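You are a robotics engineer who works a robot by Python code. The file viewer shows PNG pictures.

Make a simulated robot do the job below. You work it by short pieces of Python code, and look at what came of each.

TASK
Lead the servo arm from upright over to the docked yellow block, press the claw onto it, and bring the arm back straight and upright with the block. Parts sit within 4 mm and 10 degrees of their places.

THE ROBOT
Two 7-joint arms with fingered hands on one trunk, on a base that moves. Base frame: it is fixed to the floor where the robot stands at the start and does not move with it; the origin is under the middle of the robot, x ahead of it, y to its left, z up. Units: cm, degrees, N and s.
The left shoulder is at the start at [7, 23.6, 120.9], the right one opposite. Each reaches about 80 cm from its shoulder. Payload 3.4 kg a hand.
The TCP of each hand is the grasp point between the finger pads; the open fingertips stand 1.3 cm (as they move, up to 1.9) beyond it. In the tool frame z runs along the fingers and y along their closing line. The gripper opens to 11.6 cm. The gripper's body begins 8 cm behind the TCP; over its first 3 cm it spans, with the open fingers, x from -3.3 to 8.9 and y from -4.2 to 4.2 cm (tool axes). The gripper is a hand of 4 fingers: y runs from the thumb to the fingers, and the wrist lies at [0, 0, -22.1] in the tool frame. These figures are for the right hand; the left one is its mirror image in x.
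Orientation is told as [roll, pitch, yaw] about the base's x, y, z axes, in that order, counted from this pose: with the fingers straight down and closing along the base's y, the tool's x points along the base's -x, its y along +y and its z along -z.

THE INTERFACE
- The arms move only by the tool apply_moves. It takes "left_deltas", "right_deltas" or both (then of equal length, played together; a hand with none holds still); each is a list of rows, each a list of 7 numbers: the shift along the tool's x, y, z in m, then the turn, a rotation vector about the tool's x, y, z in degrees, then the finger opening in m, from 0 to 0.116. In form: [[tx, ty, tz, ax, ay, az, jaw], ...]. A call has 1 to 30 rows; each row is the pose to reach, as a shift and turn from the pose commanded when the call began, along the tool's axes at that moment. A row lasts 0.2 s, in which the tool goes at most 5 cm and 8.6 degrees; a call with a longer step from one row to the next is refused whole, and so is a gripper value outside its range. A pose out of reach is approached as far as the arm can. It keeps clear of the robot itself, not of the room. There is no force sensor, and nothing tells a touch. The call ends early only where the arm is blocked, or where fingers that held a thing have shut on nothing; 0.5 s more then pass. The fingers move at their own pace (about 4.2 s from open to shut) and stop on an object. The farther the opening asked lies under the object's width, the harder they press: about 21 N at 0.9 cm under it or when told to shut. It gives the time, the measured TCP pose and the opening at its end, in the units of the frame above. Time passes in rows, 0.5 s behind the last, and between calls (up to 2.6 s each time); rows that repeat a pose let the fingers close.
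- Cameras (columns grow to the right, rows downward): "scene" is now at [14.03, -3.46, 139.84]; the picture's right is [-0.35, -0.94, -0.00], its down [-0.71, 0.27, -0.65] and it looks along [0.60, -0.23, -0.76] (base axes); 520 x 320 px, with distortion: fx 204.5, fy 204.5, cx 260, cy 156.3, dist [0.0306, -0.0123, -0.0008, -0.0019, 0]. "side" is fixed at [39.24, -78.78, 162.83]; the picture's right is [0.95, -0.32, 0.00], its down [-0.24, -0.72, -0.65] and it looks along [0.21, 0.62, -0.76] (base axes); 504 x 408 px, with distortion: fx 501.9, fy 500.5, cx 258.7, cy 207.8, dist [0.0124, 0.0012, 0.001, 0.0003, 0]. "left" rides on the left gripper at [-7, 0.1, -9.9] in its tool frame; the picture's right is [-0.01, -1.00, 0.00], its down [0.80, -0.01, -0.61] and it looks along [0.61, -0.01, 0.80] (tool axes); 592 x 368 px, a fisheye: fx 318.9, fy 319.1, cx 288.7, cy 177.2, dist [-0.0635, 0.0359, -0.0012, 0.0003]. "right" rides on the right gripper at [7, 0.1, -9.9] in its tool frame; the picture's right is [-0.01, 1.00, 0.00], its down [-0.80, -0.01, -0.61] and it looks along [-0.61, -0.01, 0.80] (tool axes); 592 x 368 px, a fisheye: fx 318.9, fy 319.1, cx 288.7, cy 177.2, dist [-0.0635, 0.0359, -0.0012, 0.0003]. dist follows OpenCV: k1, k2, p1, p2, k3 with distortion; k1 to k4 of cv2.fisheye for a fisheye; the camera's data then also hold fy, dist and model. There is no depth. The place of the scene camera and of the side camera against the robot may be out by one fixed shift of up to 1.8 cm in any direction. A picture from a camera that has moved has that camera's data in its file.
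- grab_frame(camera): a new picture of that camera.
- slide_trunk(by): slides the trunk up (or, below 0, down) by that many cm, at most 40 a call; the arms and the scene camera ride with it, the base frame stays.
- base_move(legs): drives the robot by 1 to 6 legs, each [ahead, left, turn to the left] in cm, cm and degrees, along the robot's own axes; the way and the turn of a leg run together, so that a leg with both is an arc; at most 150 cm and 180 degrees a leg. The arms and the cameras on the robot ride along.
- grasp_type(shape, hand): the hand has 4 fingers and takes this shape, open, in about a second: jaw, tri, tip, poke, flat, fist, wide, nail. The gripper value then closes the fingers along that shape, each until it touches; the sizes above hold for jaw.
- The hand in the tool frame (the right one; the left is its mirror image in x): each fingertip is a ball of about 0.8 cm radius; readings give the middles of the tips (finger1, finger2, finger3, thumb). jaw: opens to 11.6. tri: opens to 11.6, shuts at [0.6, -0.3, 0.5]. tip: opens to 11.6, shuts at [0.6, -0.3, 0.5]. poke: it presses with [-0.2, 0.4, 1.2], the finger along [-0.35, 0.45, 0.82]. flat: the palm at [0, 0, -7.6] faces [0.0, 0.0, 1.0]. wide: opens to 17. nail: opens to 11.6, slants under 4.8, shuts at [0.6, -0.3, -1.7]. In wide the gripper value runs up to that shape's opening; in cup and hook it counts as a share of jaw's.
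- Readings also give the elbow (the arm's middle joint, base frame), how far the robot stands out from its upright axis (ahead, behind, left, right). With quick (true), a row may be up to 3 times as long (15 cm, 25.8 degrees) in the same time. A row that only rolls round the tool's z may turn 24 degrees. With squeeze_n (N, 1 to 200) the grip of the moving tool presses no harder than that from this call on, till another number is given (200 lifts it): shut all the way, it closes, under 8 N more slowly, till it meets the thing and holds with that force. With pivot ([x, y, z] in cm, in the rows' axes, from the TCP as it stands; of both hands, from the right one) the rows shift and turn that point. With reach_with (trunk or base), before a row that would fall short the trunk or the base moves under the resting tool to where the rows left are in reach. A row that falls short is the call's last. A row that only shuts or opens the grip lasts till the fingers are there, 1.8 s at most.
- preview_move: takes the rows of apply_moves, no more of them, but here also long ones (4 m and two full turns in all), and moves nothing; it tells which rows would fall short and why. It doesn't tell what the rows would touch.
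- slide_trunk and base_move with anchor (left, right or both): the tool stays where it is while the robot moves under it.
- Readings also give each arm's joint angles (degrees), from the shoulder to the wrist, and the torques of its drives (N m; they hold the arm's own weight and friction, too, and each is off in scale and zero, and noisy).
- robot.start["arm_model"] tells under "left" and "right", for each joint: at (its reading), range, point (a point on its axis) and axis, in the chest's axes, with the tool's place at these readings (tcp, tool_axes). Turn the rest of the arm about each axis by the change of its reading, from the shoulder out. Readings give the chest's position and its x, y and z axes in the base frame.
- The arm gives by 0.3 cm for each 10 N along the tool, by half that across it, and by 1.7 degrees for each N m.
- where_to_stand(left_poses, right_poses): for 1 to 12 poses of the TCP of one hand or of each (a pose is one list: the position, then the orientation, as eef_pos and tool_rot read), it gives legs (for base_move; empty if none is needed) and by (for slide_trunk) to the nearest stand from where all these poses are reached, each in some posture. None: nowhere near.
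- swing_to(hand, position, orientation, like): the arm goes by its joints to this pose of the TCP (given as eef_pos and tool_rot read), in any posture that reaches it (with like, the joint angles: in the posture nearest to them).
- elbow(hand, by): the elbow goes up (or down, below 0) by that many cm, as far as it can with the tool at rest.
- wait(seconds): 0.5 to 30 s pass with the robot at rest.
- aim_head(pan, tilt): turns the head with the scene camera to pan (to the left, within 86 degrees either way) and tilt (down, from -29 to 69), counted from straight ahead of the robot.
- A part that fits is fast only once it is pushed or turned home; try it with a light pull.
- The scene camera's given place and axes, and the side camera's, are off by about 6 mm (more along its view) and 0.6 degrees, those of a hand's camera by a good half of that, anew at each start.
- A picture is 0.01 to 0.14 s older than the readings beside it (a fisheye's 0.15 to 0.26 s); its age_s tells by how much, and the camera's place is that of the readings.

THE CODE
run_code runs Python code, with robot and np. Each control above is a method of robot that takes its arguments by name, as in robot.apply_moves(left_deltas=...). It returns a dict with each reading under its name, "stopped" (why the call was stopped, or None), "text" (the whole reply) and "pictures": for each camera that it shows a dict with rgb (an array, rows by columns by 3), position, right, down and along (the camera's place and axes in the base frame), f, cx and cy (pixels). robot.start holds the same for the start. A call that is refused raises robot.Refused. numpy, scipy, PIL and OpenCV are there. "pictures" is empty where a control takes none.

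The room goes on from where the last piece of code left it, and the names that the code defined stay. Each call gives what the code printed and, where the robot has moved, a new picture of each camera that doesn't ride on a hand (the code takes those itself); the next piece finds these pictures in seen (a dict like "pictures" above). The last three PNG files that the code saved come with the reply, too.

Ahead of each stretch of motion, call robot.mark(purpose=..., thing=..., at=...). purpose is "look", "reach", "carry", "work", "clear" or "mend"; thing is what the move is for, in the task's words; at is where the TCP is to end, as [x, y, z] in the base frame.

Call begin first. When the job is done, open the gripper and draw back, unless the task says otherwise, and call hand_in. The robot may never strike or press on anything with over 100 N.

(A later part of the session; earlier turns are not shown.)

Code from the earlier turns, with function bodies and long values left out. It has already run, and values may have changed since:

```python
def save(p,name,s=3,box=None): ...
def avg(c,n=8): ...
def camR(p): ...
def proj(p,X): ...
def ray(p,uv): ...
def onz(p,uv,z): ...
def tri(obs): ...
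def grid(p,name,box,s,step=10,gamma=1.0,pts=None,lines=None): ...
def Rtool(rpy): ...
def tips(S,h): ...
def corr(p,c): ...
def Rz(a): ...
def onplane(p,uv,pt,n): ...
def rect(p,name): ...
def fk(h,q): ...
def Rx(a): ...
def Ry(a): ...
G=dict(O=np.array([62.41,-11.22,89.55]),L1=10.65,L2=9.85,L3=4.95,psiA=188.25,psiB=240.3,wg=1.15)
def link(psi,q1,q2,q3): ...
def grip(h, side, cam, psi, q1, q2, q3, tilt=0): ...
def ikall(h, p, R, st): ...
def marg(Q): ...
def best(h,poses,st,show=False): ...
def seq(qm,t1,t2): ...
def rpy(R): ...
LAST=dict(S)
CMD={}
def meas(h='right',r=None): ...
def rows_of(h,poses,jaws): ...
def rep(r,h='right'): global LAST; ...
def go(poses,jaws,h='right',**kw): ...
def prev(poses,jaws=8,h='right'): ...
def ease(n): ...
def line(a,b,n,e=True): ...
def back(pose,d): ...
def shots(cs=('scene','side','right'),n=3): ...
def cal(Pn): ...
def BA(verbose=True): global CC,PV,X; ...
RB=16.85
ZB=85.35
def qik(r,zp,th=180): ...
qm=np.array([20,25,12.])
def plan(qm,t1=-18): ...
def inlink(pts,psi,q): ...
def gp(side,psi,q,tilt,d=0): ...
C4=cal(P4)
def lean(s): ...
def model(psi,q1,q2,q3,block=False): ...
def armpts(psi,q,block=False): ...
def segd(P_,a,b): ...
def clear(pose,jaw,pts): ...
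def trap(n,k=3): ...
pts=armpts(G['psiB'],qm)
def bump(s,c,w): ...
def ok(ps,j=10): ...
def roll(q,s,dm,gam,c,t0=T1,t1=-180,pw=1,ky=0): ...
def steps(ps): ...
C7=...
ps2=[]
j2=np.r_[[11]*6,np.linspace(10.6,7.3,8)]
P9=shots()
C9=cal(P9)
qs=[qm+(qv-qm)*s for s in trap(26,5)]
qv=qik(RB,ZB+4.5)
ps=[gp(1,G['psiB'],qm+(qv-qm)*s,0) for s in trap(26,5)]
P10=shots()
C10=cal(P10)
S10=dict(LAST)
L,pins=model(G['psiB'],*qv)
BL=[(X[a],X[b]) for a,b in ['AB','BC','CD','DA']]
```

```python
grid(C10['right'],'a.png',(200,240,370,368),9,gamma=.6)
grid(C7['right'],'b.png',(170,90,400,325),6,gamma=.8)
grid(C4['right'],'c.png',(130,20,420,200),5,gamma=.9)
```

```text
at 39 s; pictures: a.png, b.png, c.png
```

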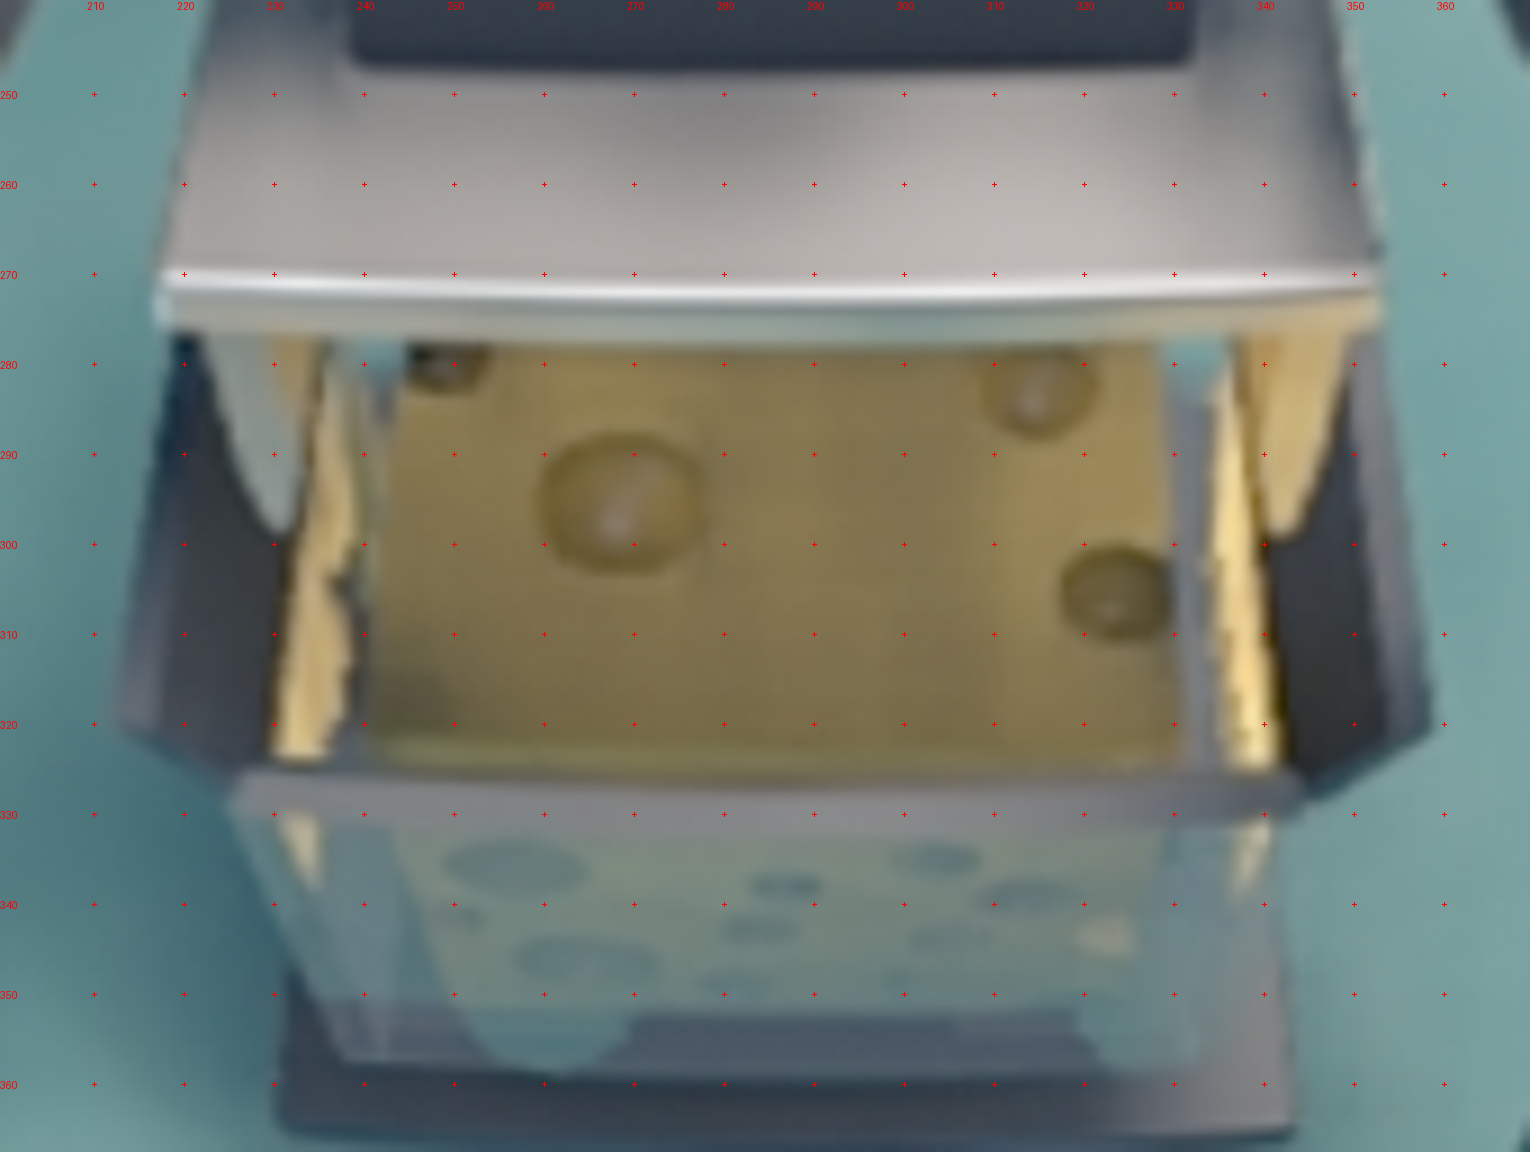

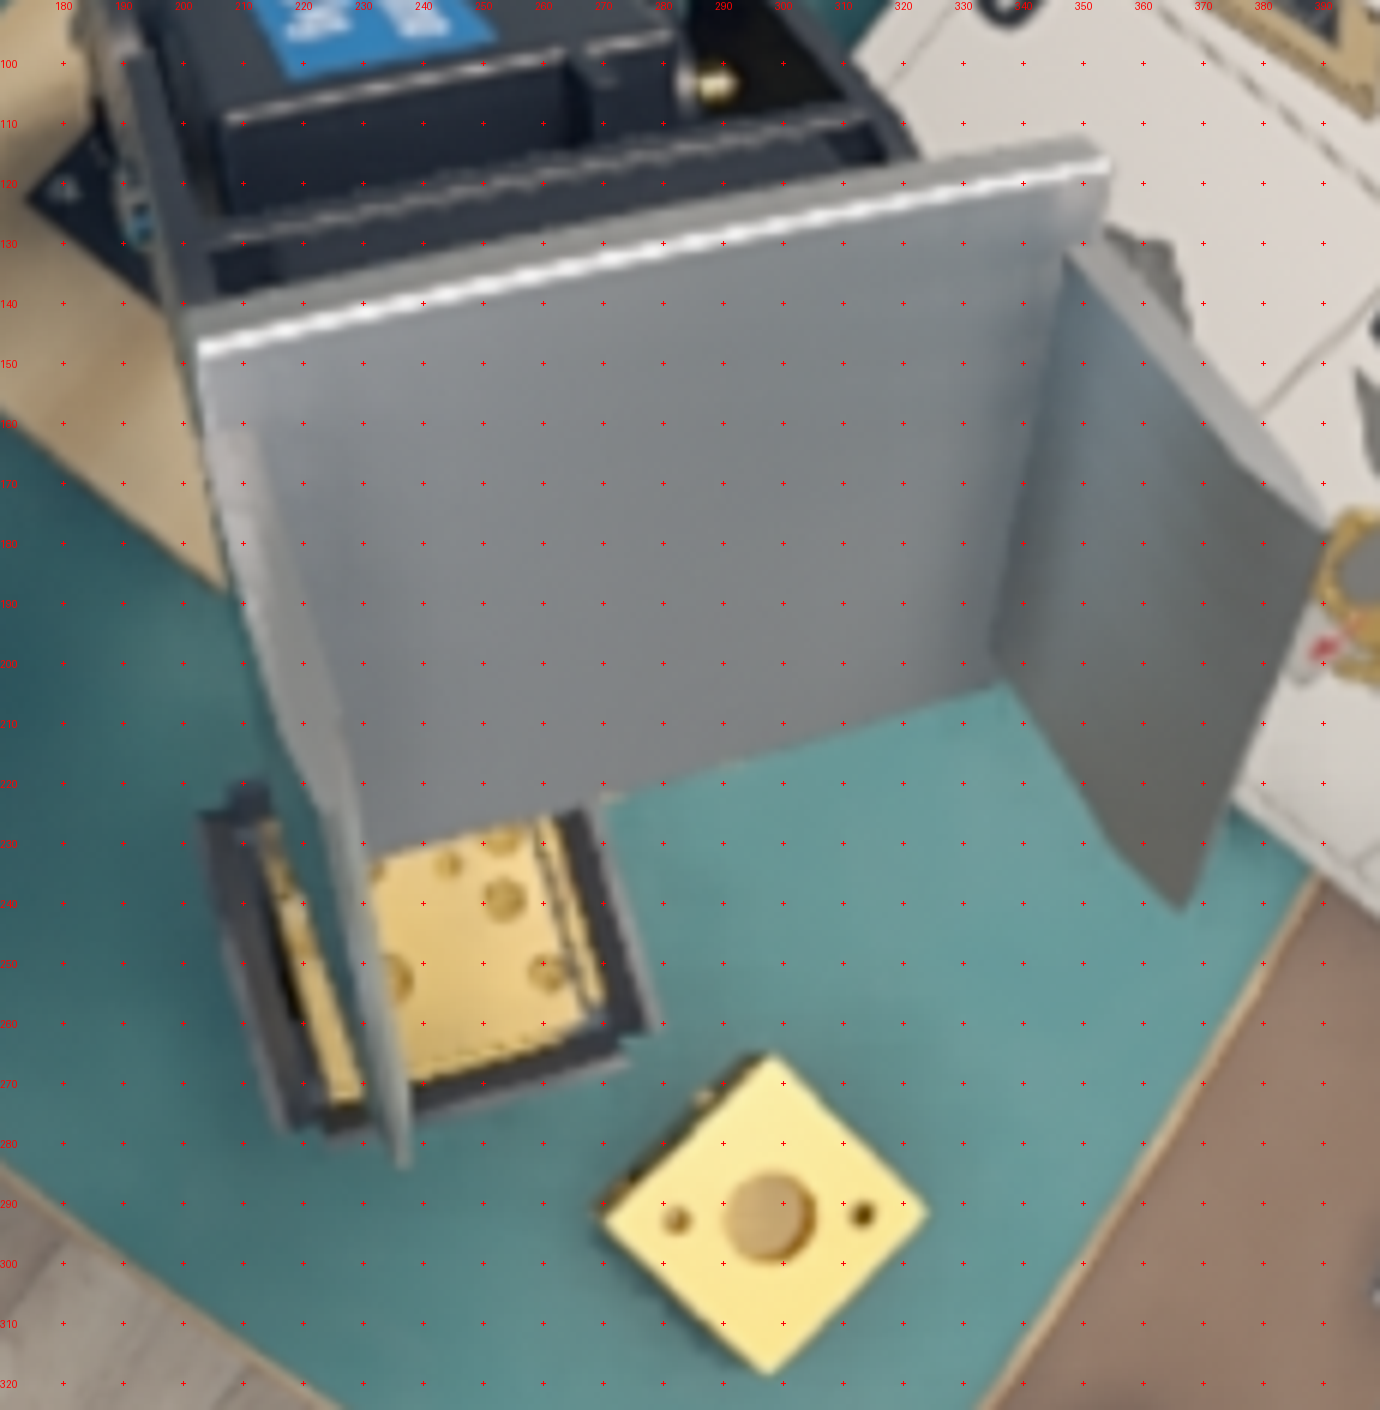

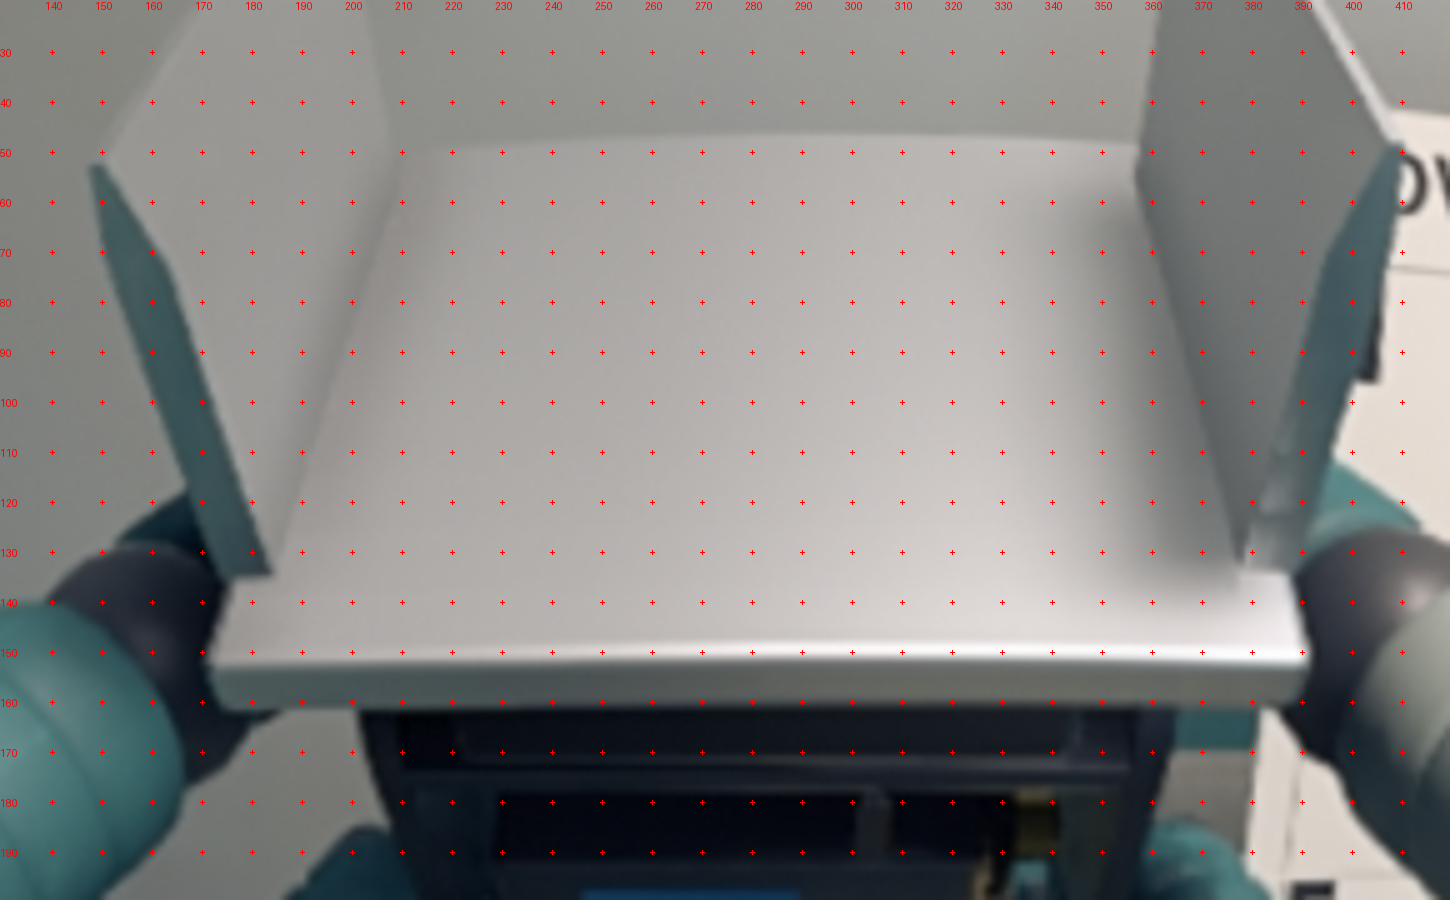

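```python
RB=16.74;G['psiB']=240.08
def at(h,r=None,th=180): return gp(1,G['psiB'],qik(r or RB,ZB+h,th),0)
ps=[at(4.5-4.45*s) for s in trap(12,3)]
if ok(ps+[at(-.6)])=='OK':
    robot.mark(purpose='work',thing='claw',at=ps[-1][0].tolist())
    go(ps,4.0)
def look(q,name=''):
    Pn=shots();Cn=cal(Pn);L,pins=model(G['psiB'],*q)
    grid(Cn['right'],'b.png',(170,80,410,368),5,step=10,gamma=.6)
    grid(Cn['scene'],'a.png',(220,130,330,215),12,gamma=.6,pts=pins)
    grid(Cn['side'],'c.png',(180,160,310,330),7,gamma=.7,pts=pins);return Pn
P11=look(qik(RB,ZB+.05))
```

```text
t 41.6 stopped None pos [ 53.62 -26.5   89.26] err(tool) [ 0.03   0.057 -0.241] roterr [ 0.32  0.29 -0.08] w 4.72
  q [11.4, 32.6, -15.4, 46.1, 140.2, -77.5, -33.6] tau [4.72, 5.21, 1.36, 3.02, -0.23, 0.02, 0.01] elbow [19.29, -37.88, 107.32] chest [5.2, -0.03, 129.84]
  tips [[1.86, 3.21, 0.5], [-1.88, 3.17, 0.52], [-1.91, -3.14, 0.4], [1.79, -3.12, 0.39]]
at 42 s; pictures: scene, side, b.png, a.png, c.png
```

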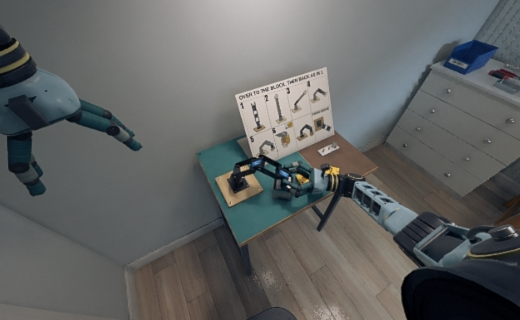

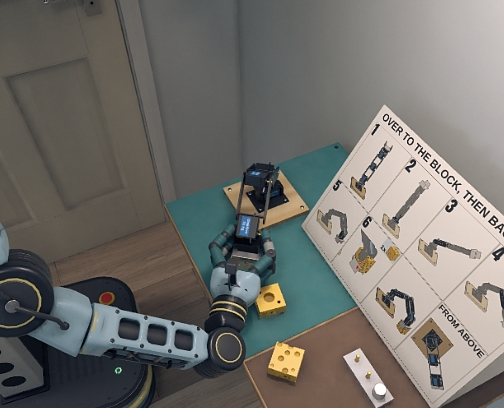

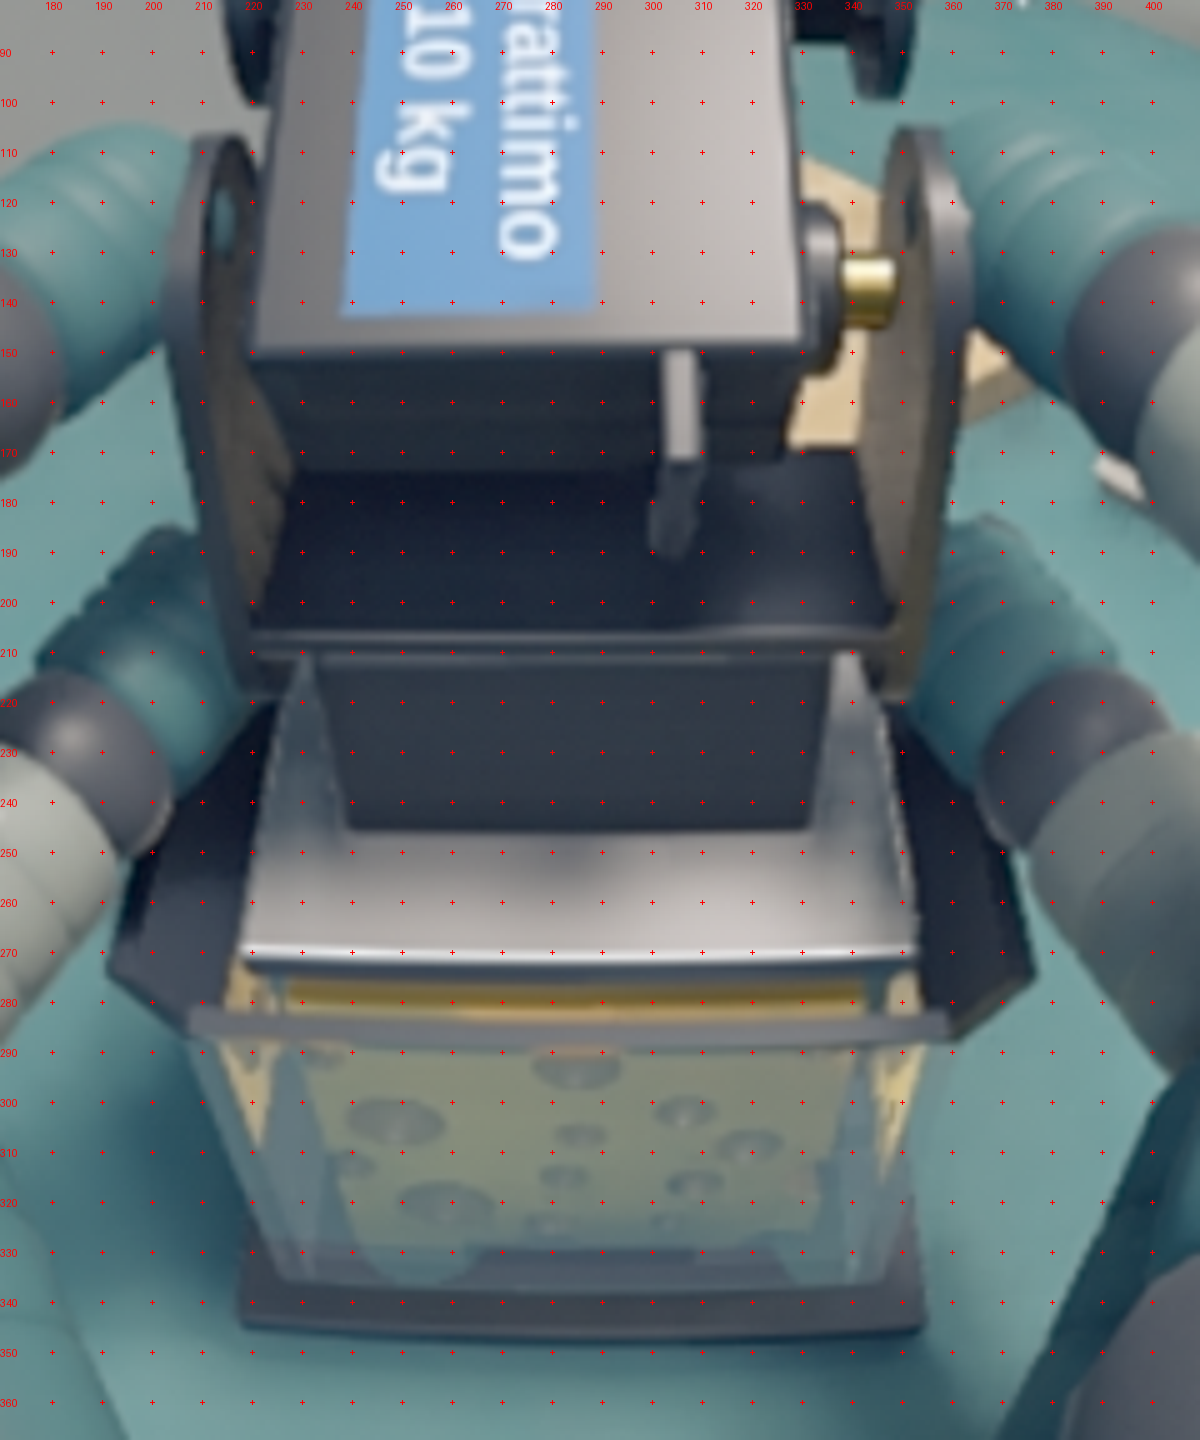

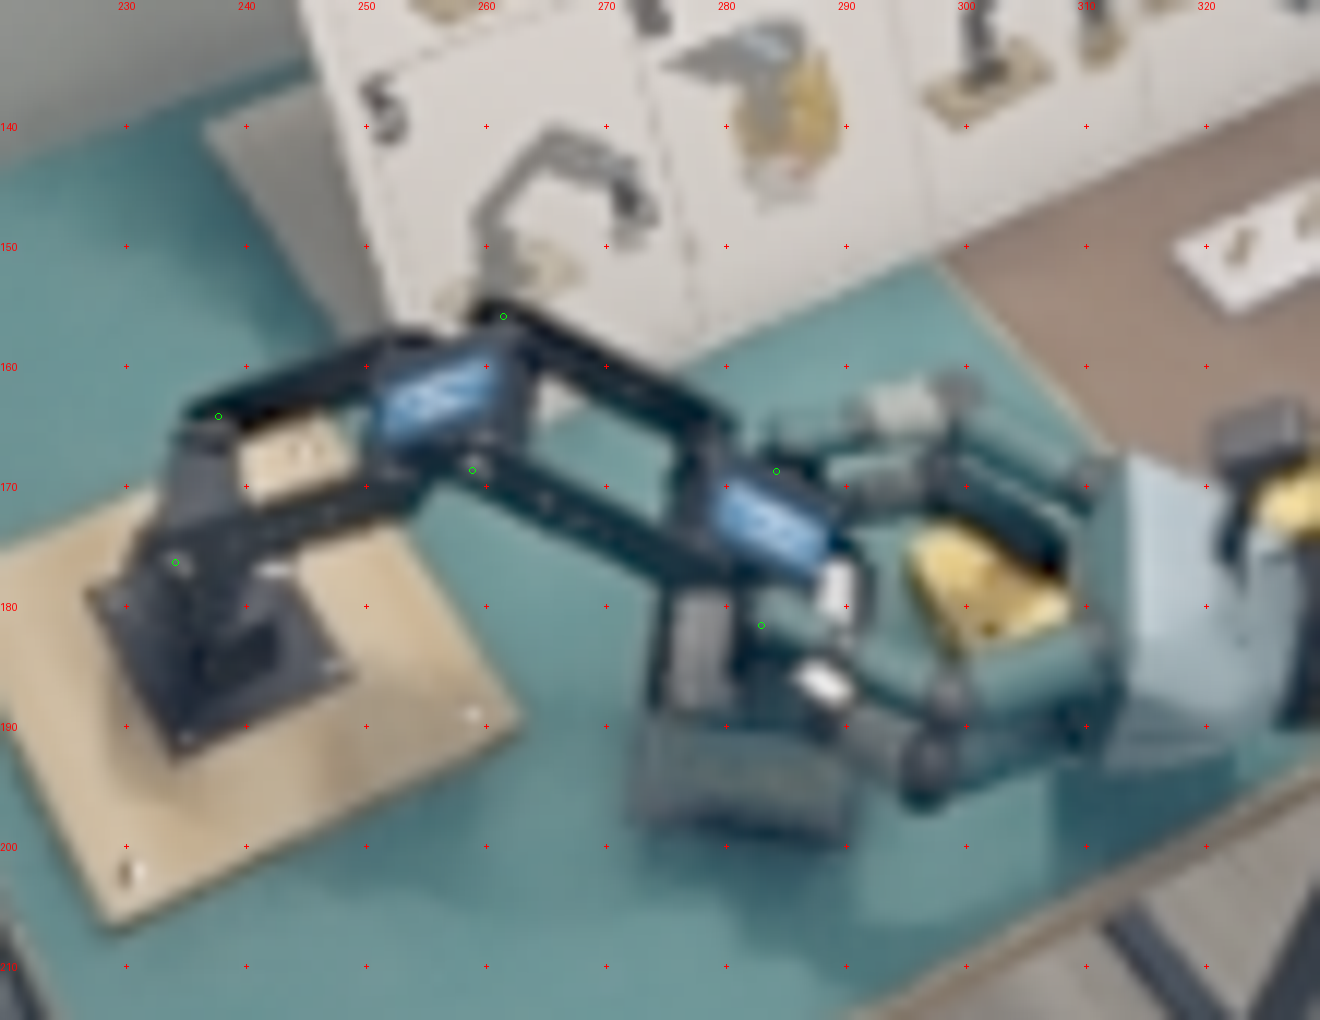

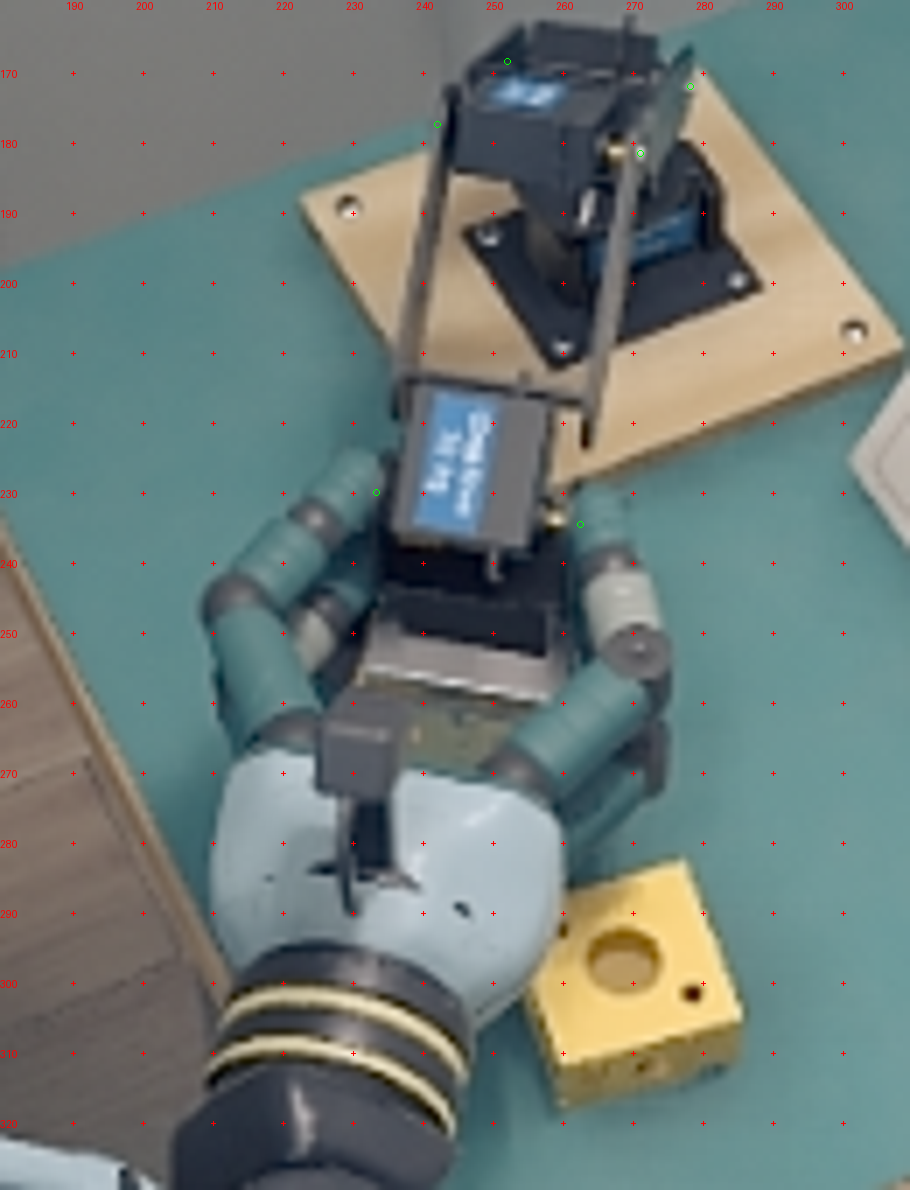

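```python
S11=dict(LAST)
ps=[at(.05-.42*s,RB+.08*s) for s in ease(4)]
robot.mark(purpose='work',thing='claw',at=ps[-1][0].tolist())
go(ps,4.0);S12=dict(LAST)
P12=look(qik(RB+.08,ZB-.37))
```

```text
t 42.6 stopped None pos [ 53.72 -26.61  89.19] err(tool) [ 0.38   0.199 -0.207] roterr [ 0.12  0.38 -0.13] w 4.72
  q [12.2, 32.1, -15.5, 44.5, 140.0, -78.2, -34.2] tau [3.3, 4.97, 0.26, 1.58, -1.09, 0.59, 0.0] elbow [19.75, -37.51, 107.23] chest [5.18, -0.05, 129.8]
  tips [[1.86, 3.21, 0.5], [-1.88, 3.17, 0.52], [-1.91, -3.14, 0.4], [1.94, -3.08, 0.37]]
at 43 s; pictures: scene, side, b.png, a.png, c.png
```

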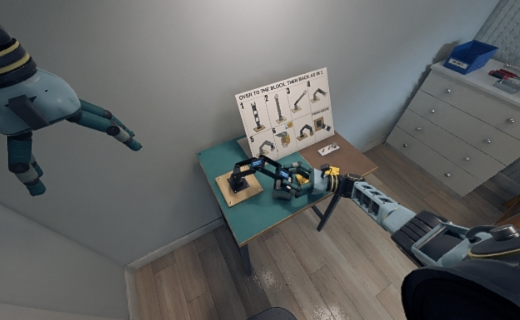

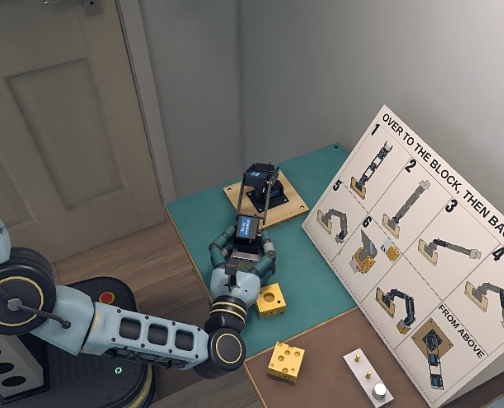

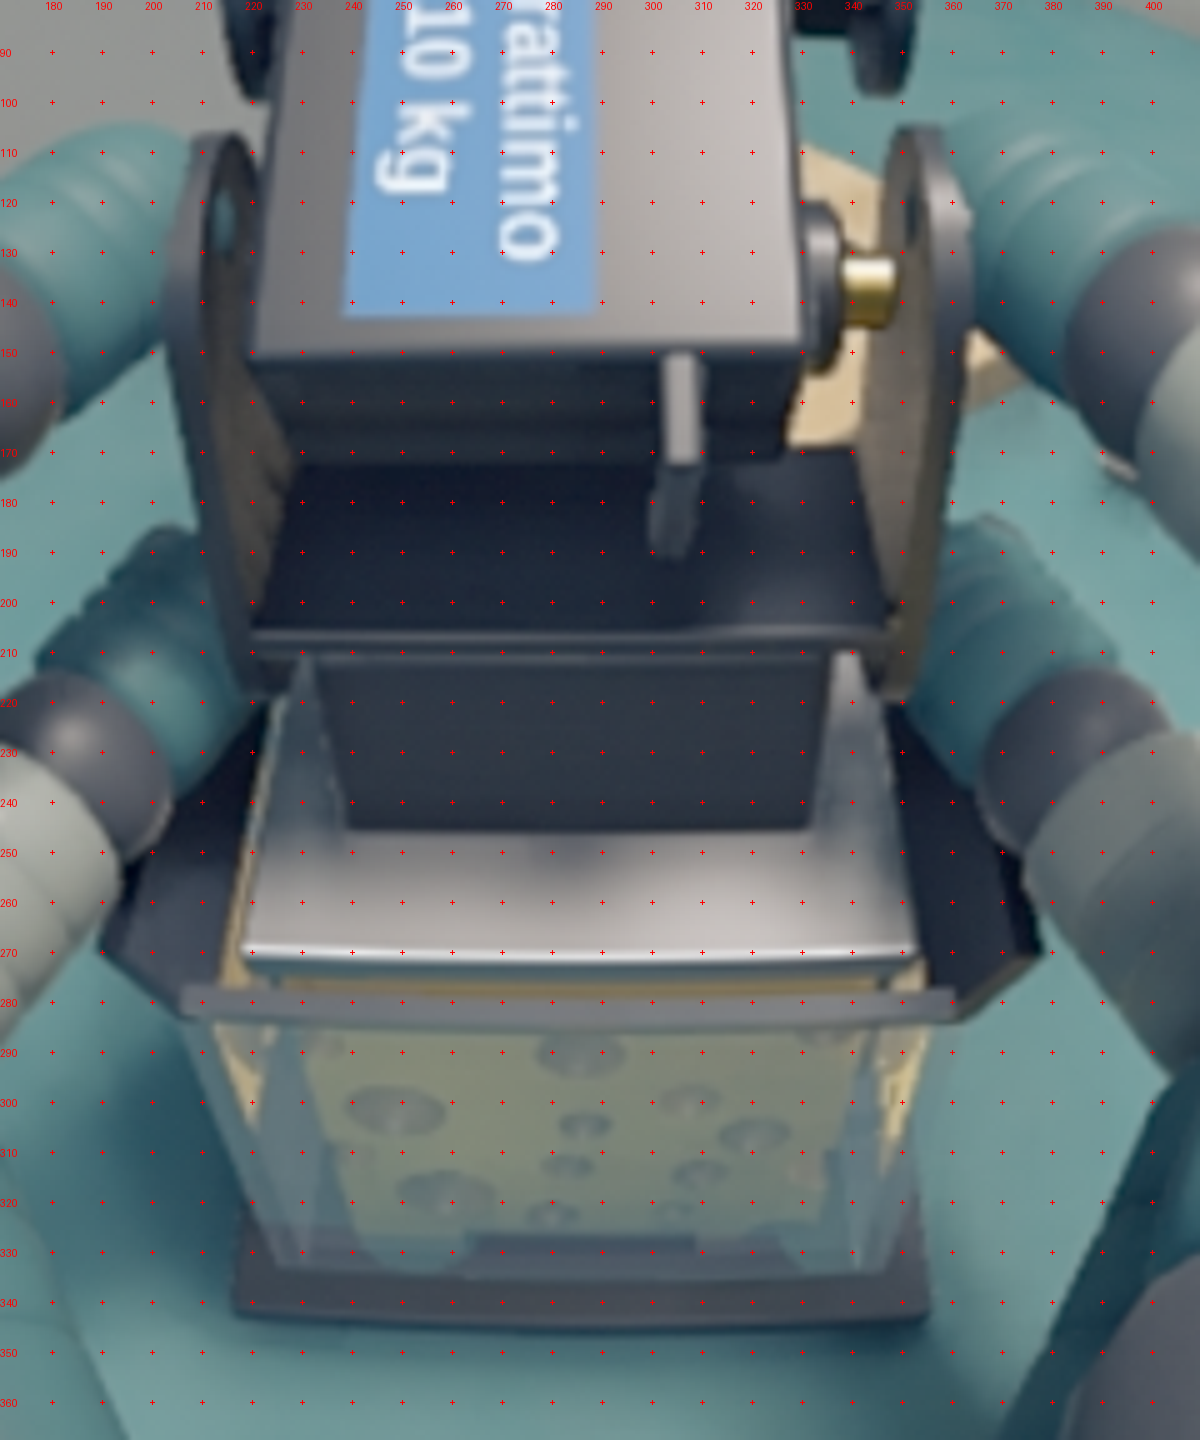

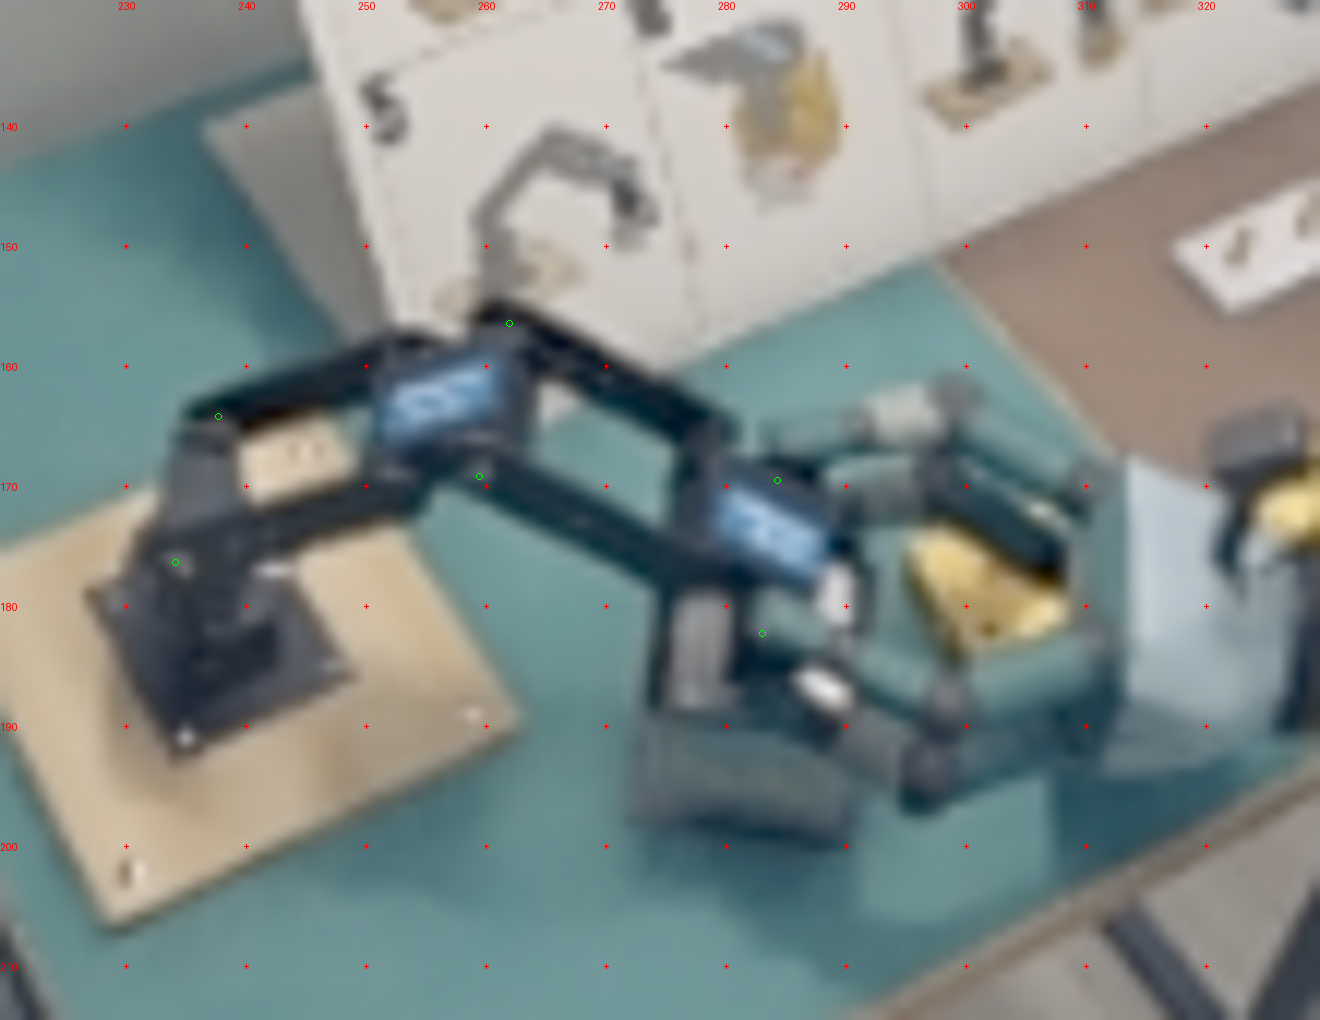

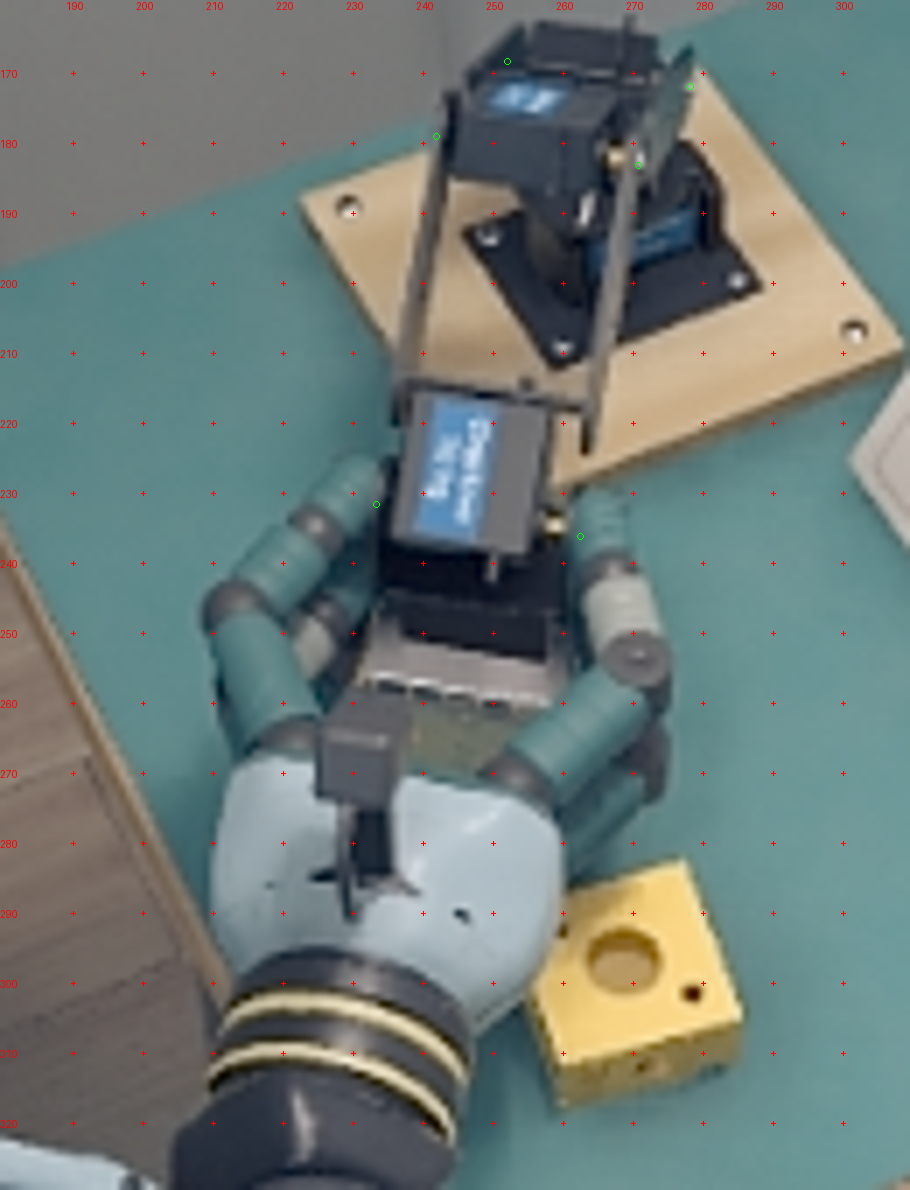

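```python
def force(Sa,Sb):
    p,R,pts_,ax=fk('right',Sb['right_joint angles']);J=np.array([np.cross(a,(p-x)/100) for a,x in zip(ax,pts_)]);dt=np.array(Sb['right_joint torques'])-Sa['right_joint torques'];w=1/np.array([.6,.6,.4,.4,.12,.12,.05])
    return -np.linalg.lstsq(J*w[:,None],dt*w,rcond=None)[0]
print('force on hand, last step',force(S11,S12),'from hover',force(S10,S12))
ps=[at(-.37-.45*s,RB+.08) for s in ease(4)]
robot.mark(purpose='work',thing='claw',at=ps[-1][0].tolist())
go(ps,4.0);S13=dict(LAST);print(force(S11,S13))
P13=look(qik(RB+.08,ZB-.37))
```

```text
force on hand, last step [-0.238 -0.316  4.679] from hover [-2.482 -6.268  8.41 ]
t 43.7 stopped None pos [ 53.67 -26.54  88.95] err(tool) [ 0.59   0.12  -0.171] roterr [ 0.22  0.65 -0.26] w 4.72
  q [13.4, 31.5, -15.7, 42.2, 139.8, -79.3, -34.9] tau [-0.73, 4.79, -2.13, -1.96, -3.17, 2.22, -0.04] elbow [20.44, -37.27, 107.58] chest [5.01, -0.02, 129.81]
  tips [[1.86, 3.21, 0.5], [-1.88, 3.17, 0.52], [-1.91, -3.14, 0.4], [1.94, -3.08, 0.37]]
[-1.085 -0.243 16.599]
at 44 s; pictures: scene, side, b.png, a.png, c.png
```

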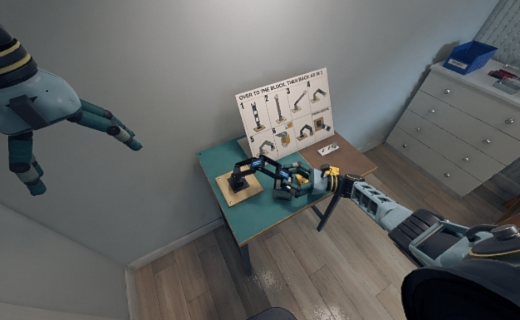

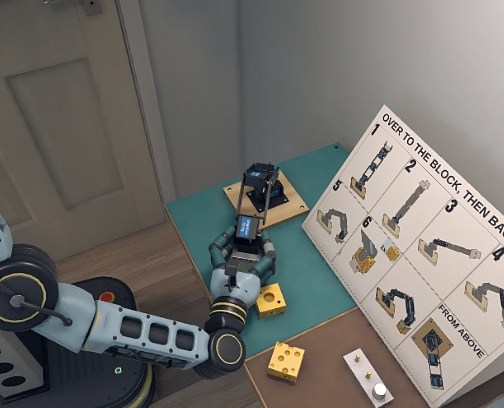

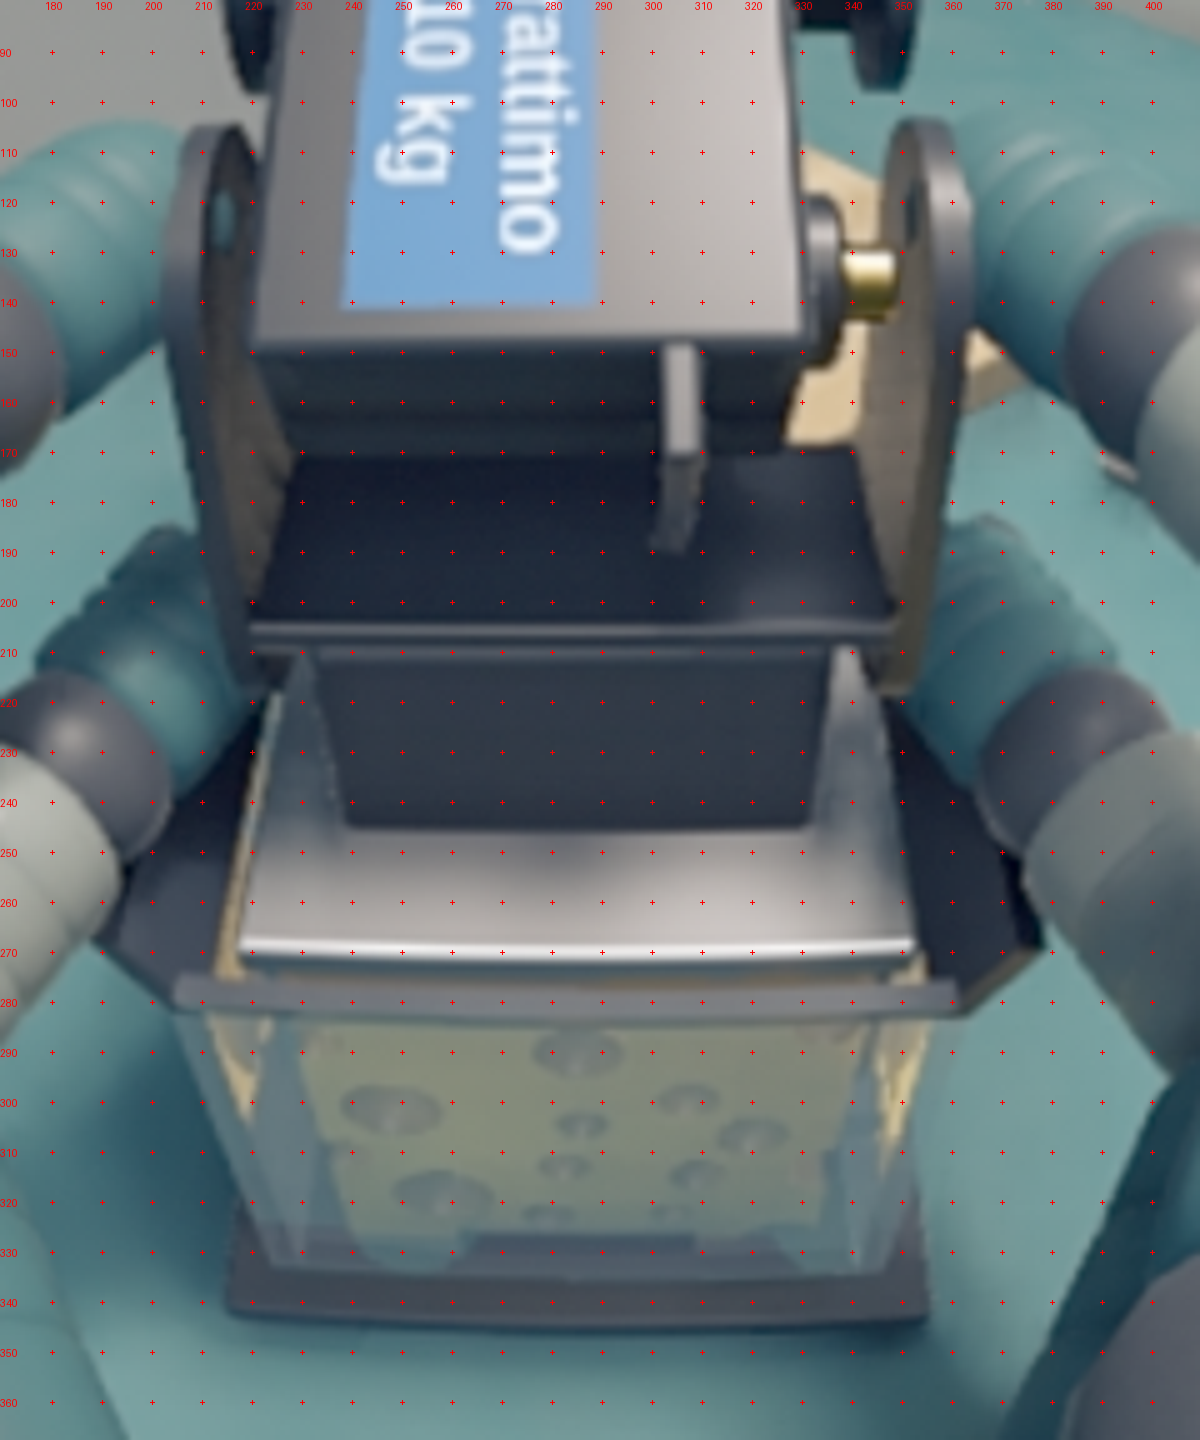

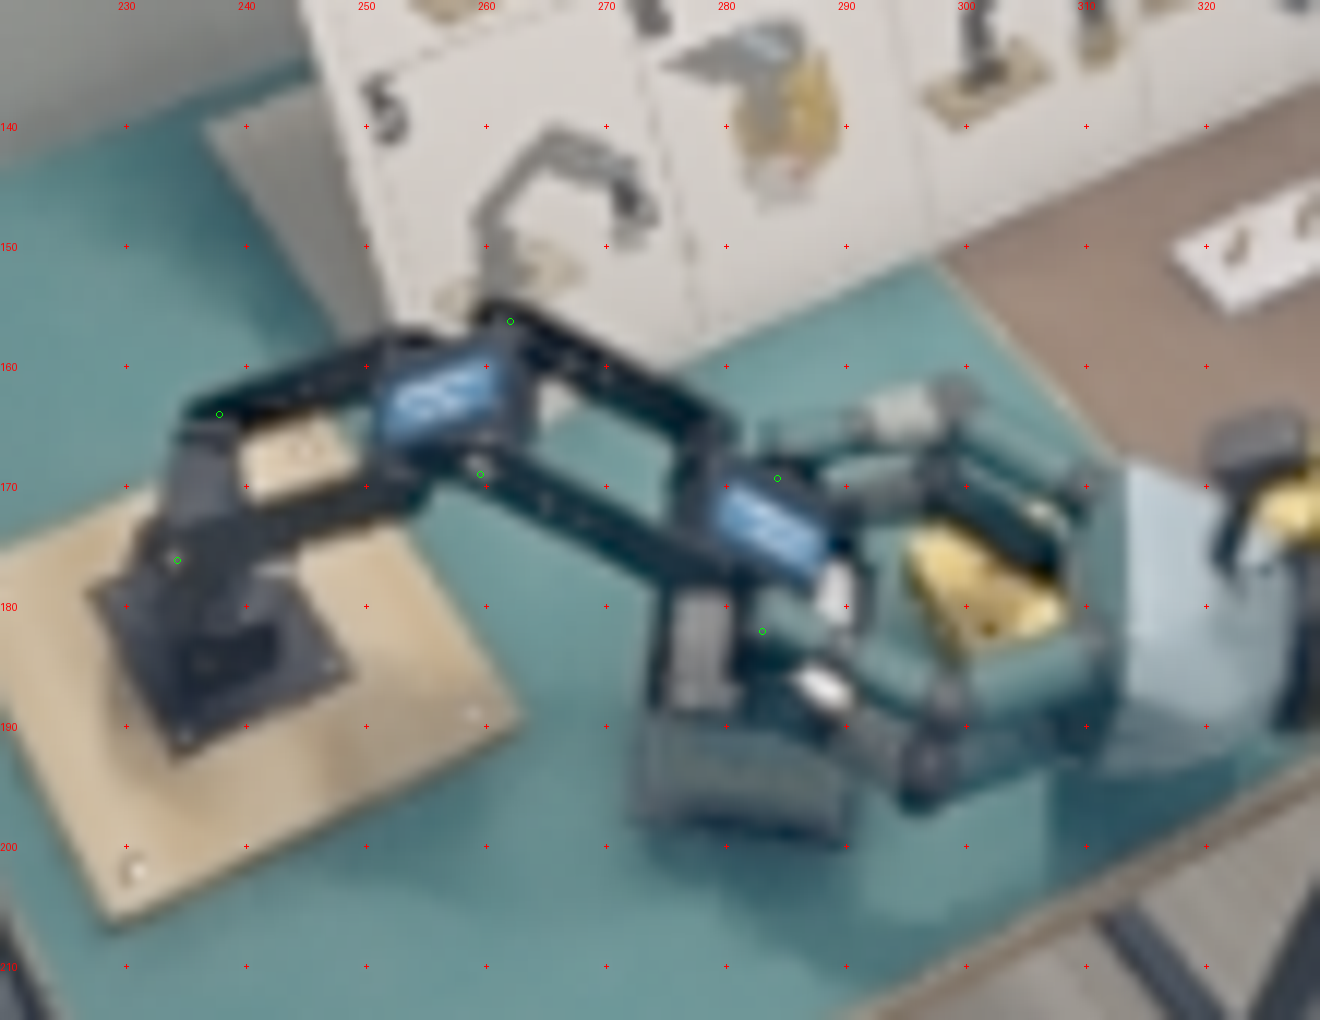

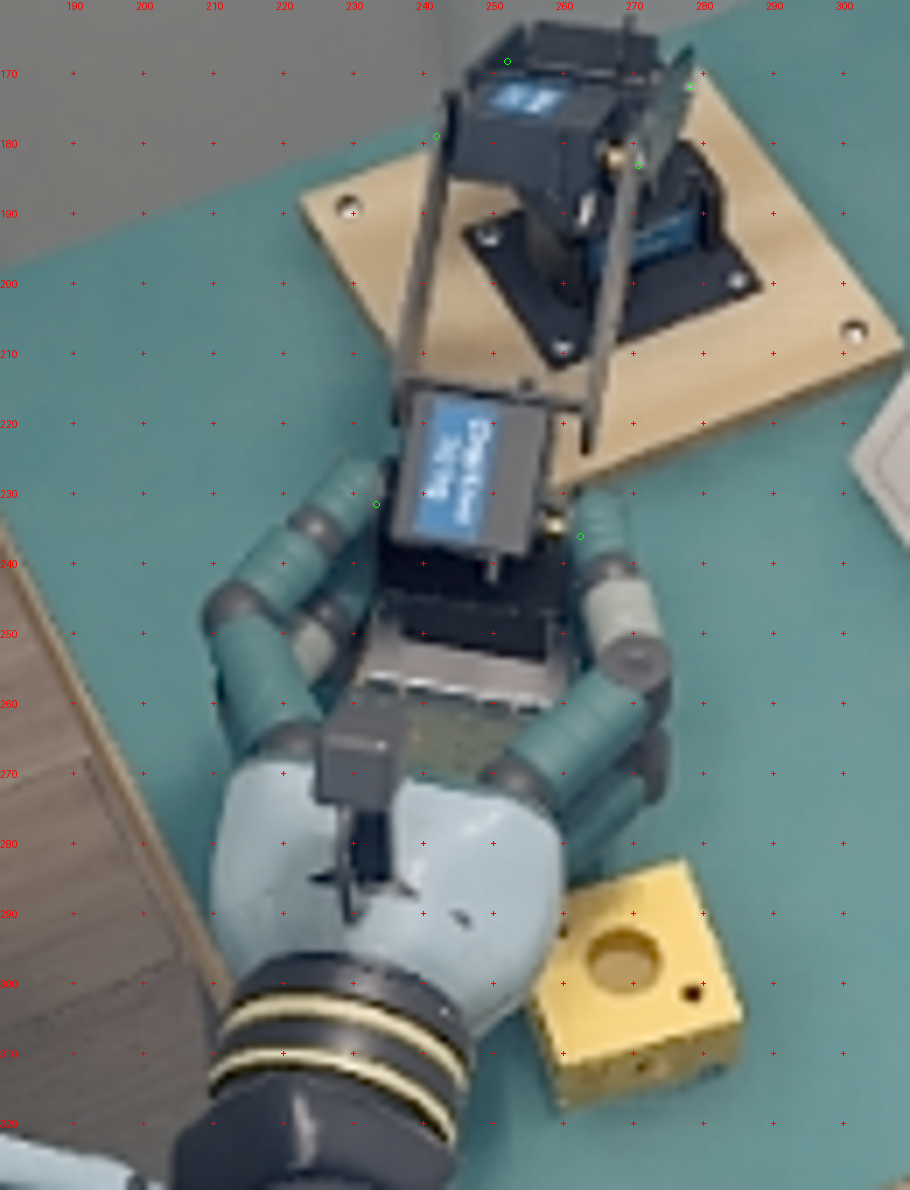

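```python
RB=16.84
ps=[at(-.82+2.3*s) for s in ease(6)]
robot.mark(purpose='work',thing='yellow block',at=ps[-1][0].tolist())
go(ps,4.0);S14=dict(LAST);print(force(S11,S14))
P14=look(qik(RB,ZB+1.48))
```

```text
t 45.3 stopped None pos [ 53.66 -26.5   90.36] err(tool) [-0.3    0.092 -0.121] roterr [ 0.22 -0.    0.  ] w 4.71
  q [8.3, 34.4, -14.0, 52.6, 140.2, -74.8, -30.8] tau [9.66, 7.27, 5.24, 7.05, 2.52, -1.19, 0.05] elbow [17.79, -38.46, 107.45] chest [5.49, -0.24, 129.75]
  tips [[1.91, 3.17, 0.47], [-1.88, 3.17, 0.52], [-1.91, -3.14, 0.4], [1.79, -3.05, 0.46]]
[ -0.128   2.811 -13.799]
at 45 s; pictures: scene, side, b.png, a.png, c.png
```

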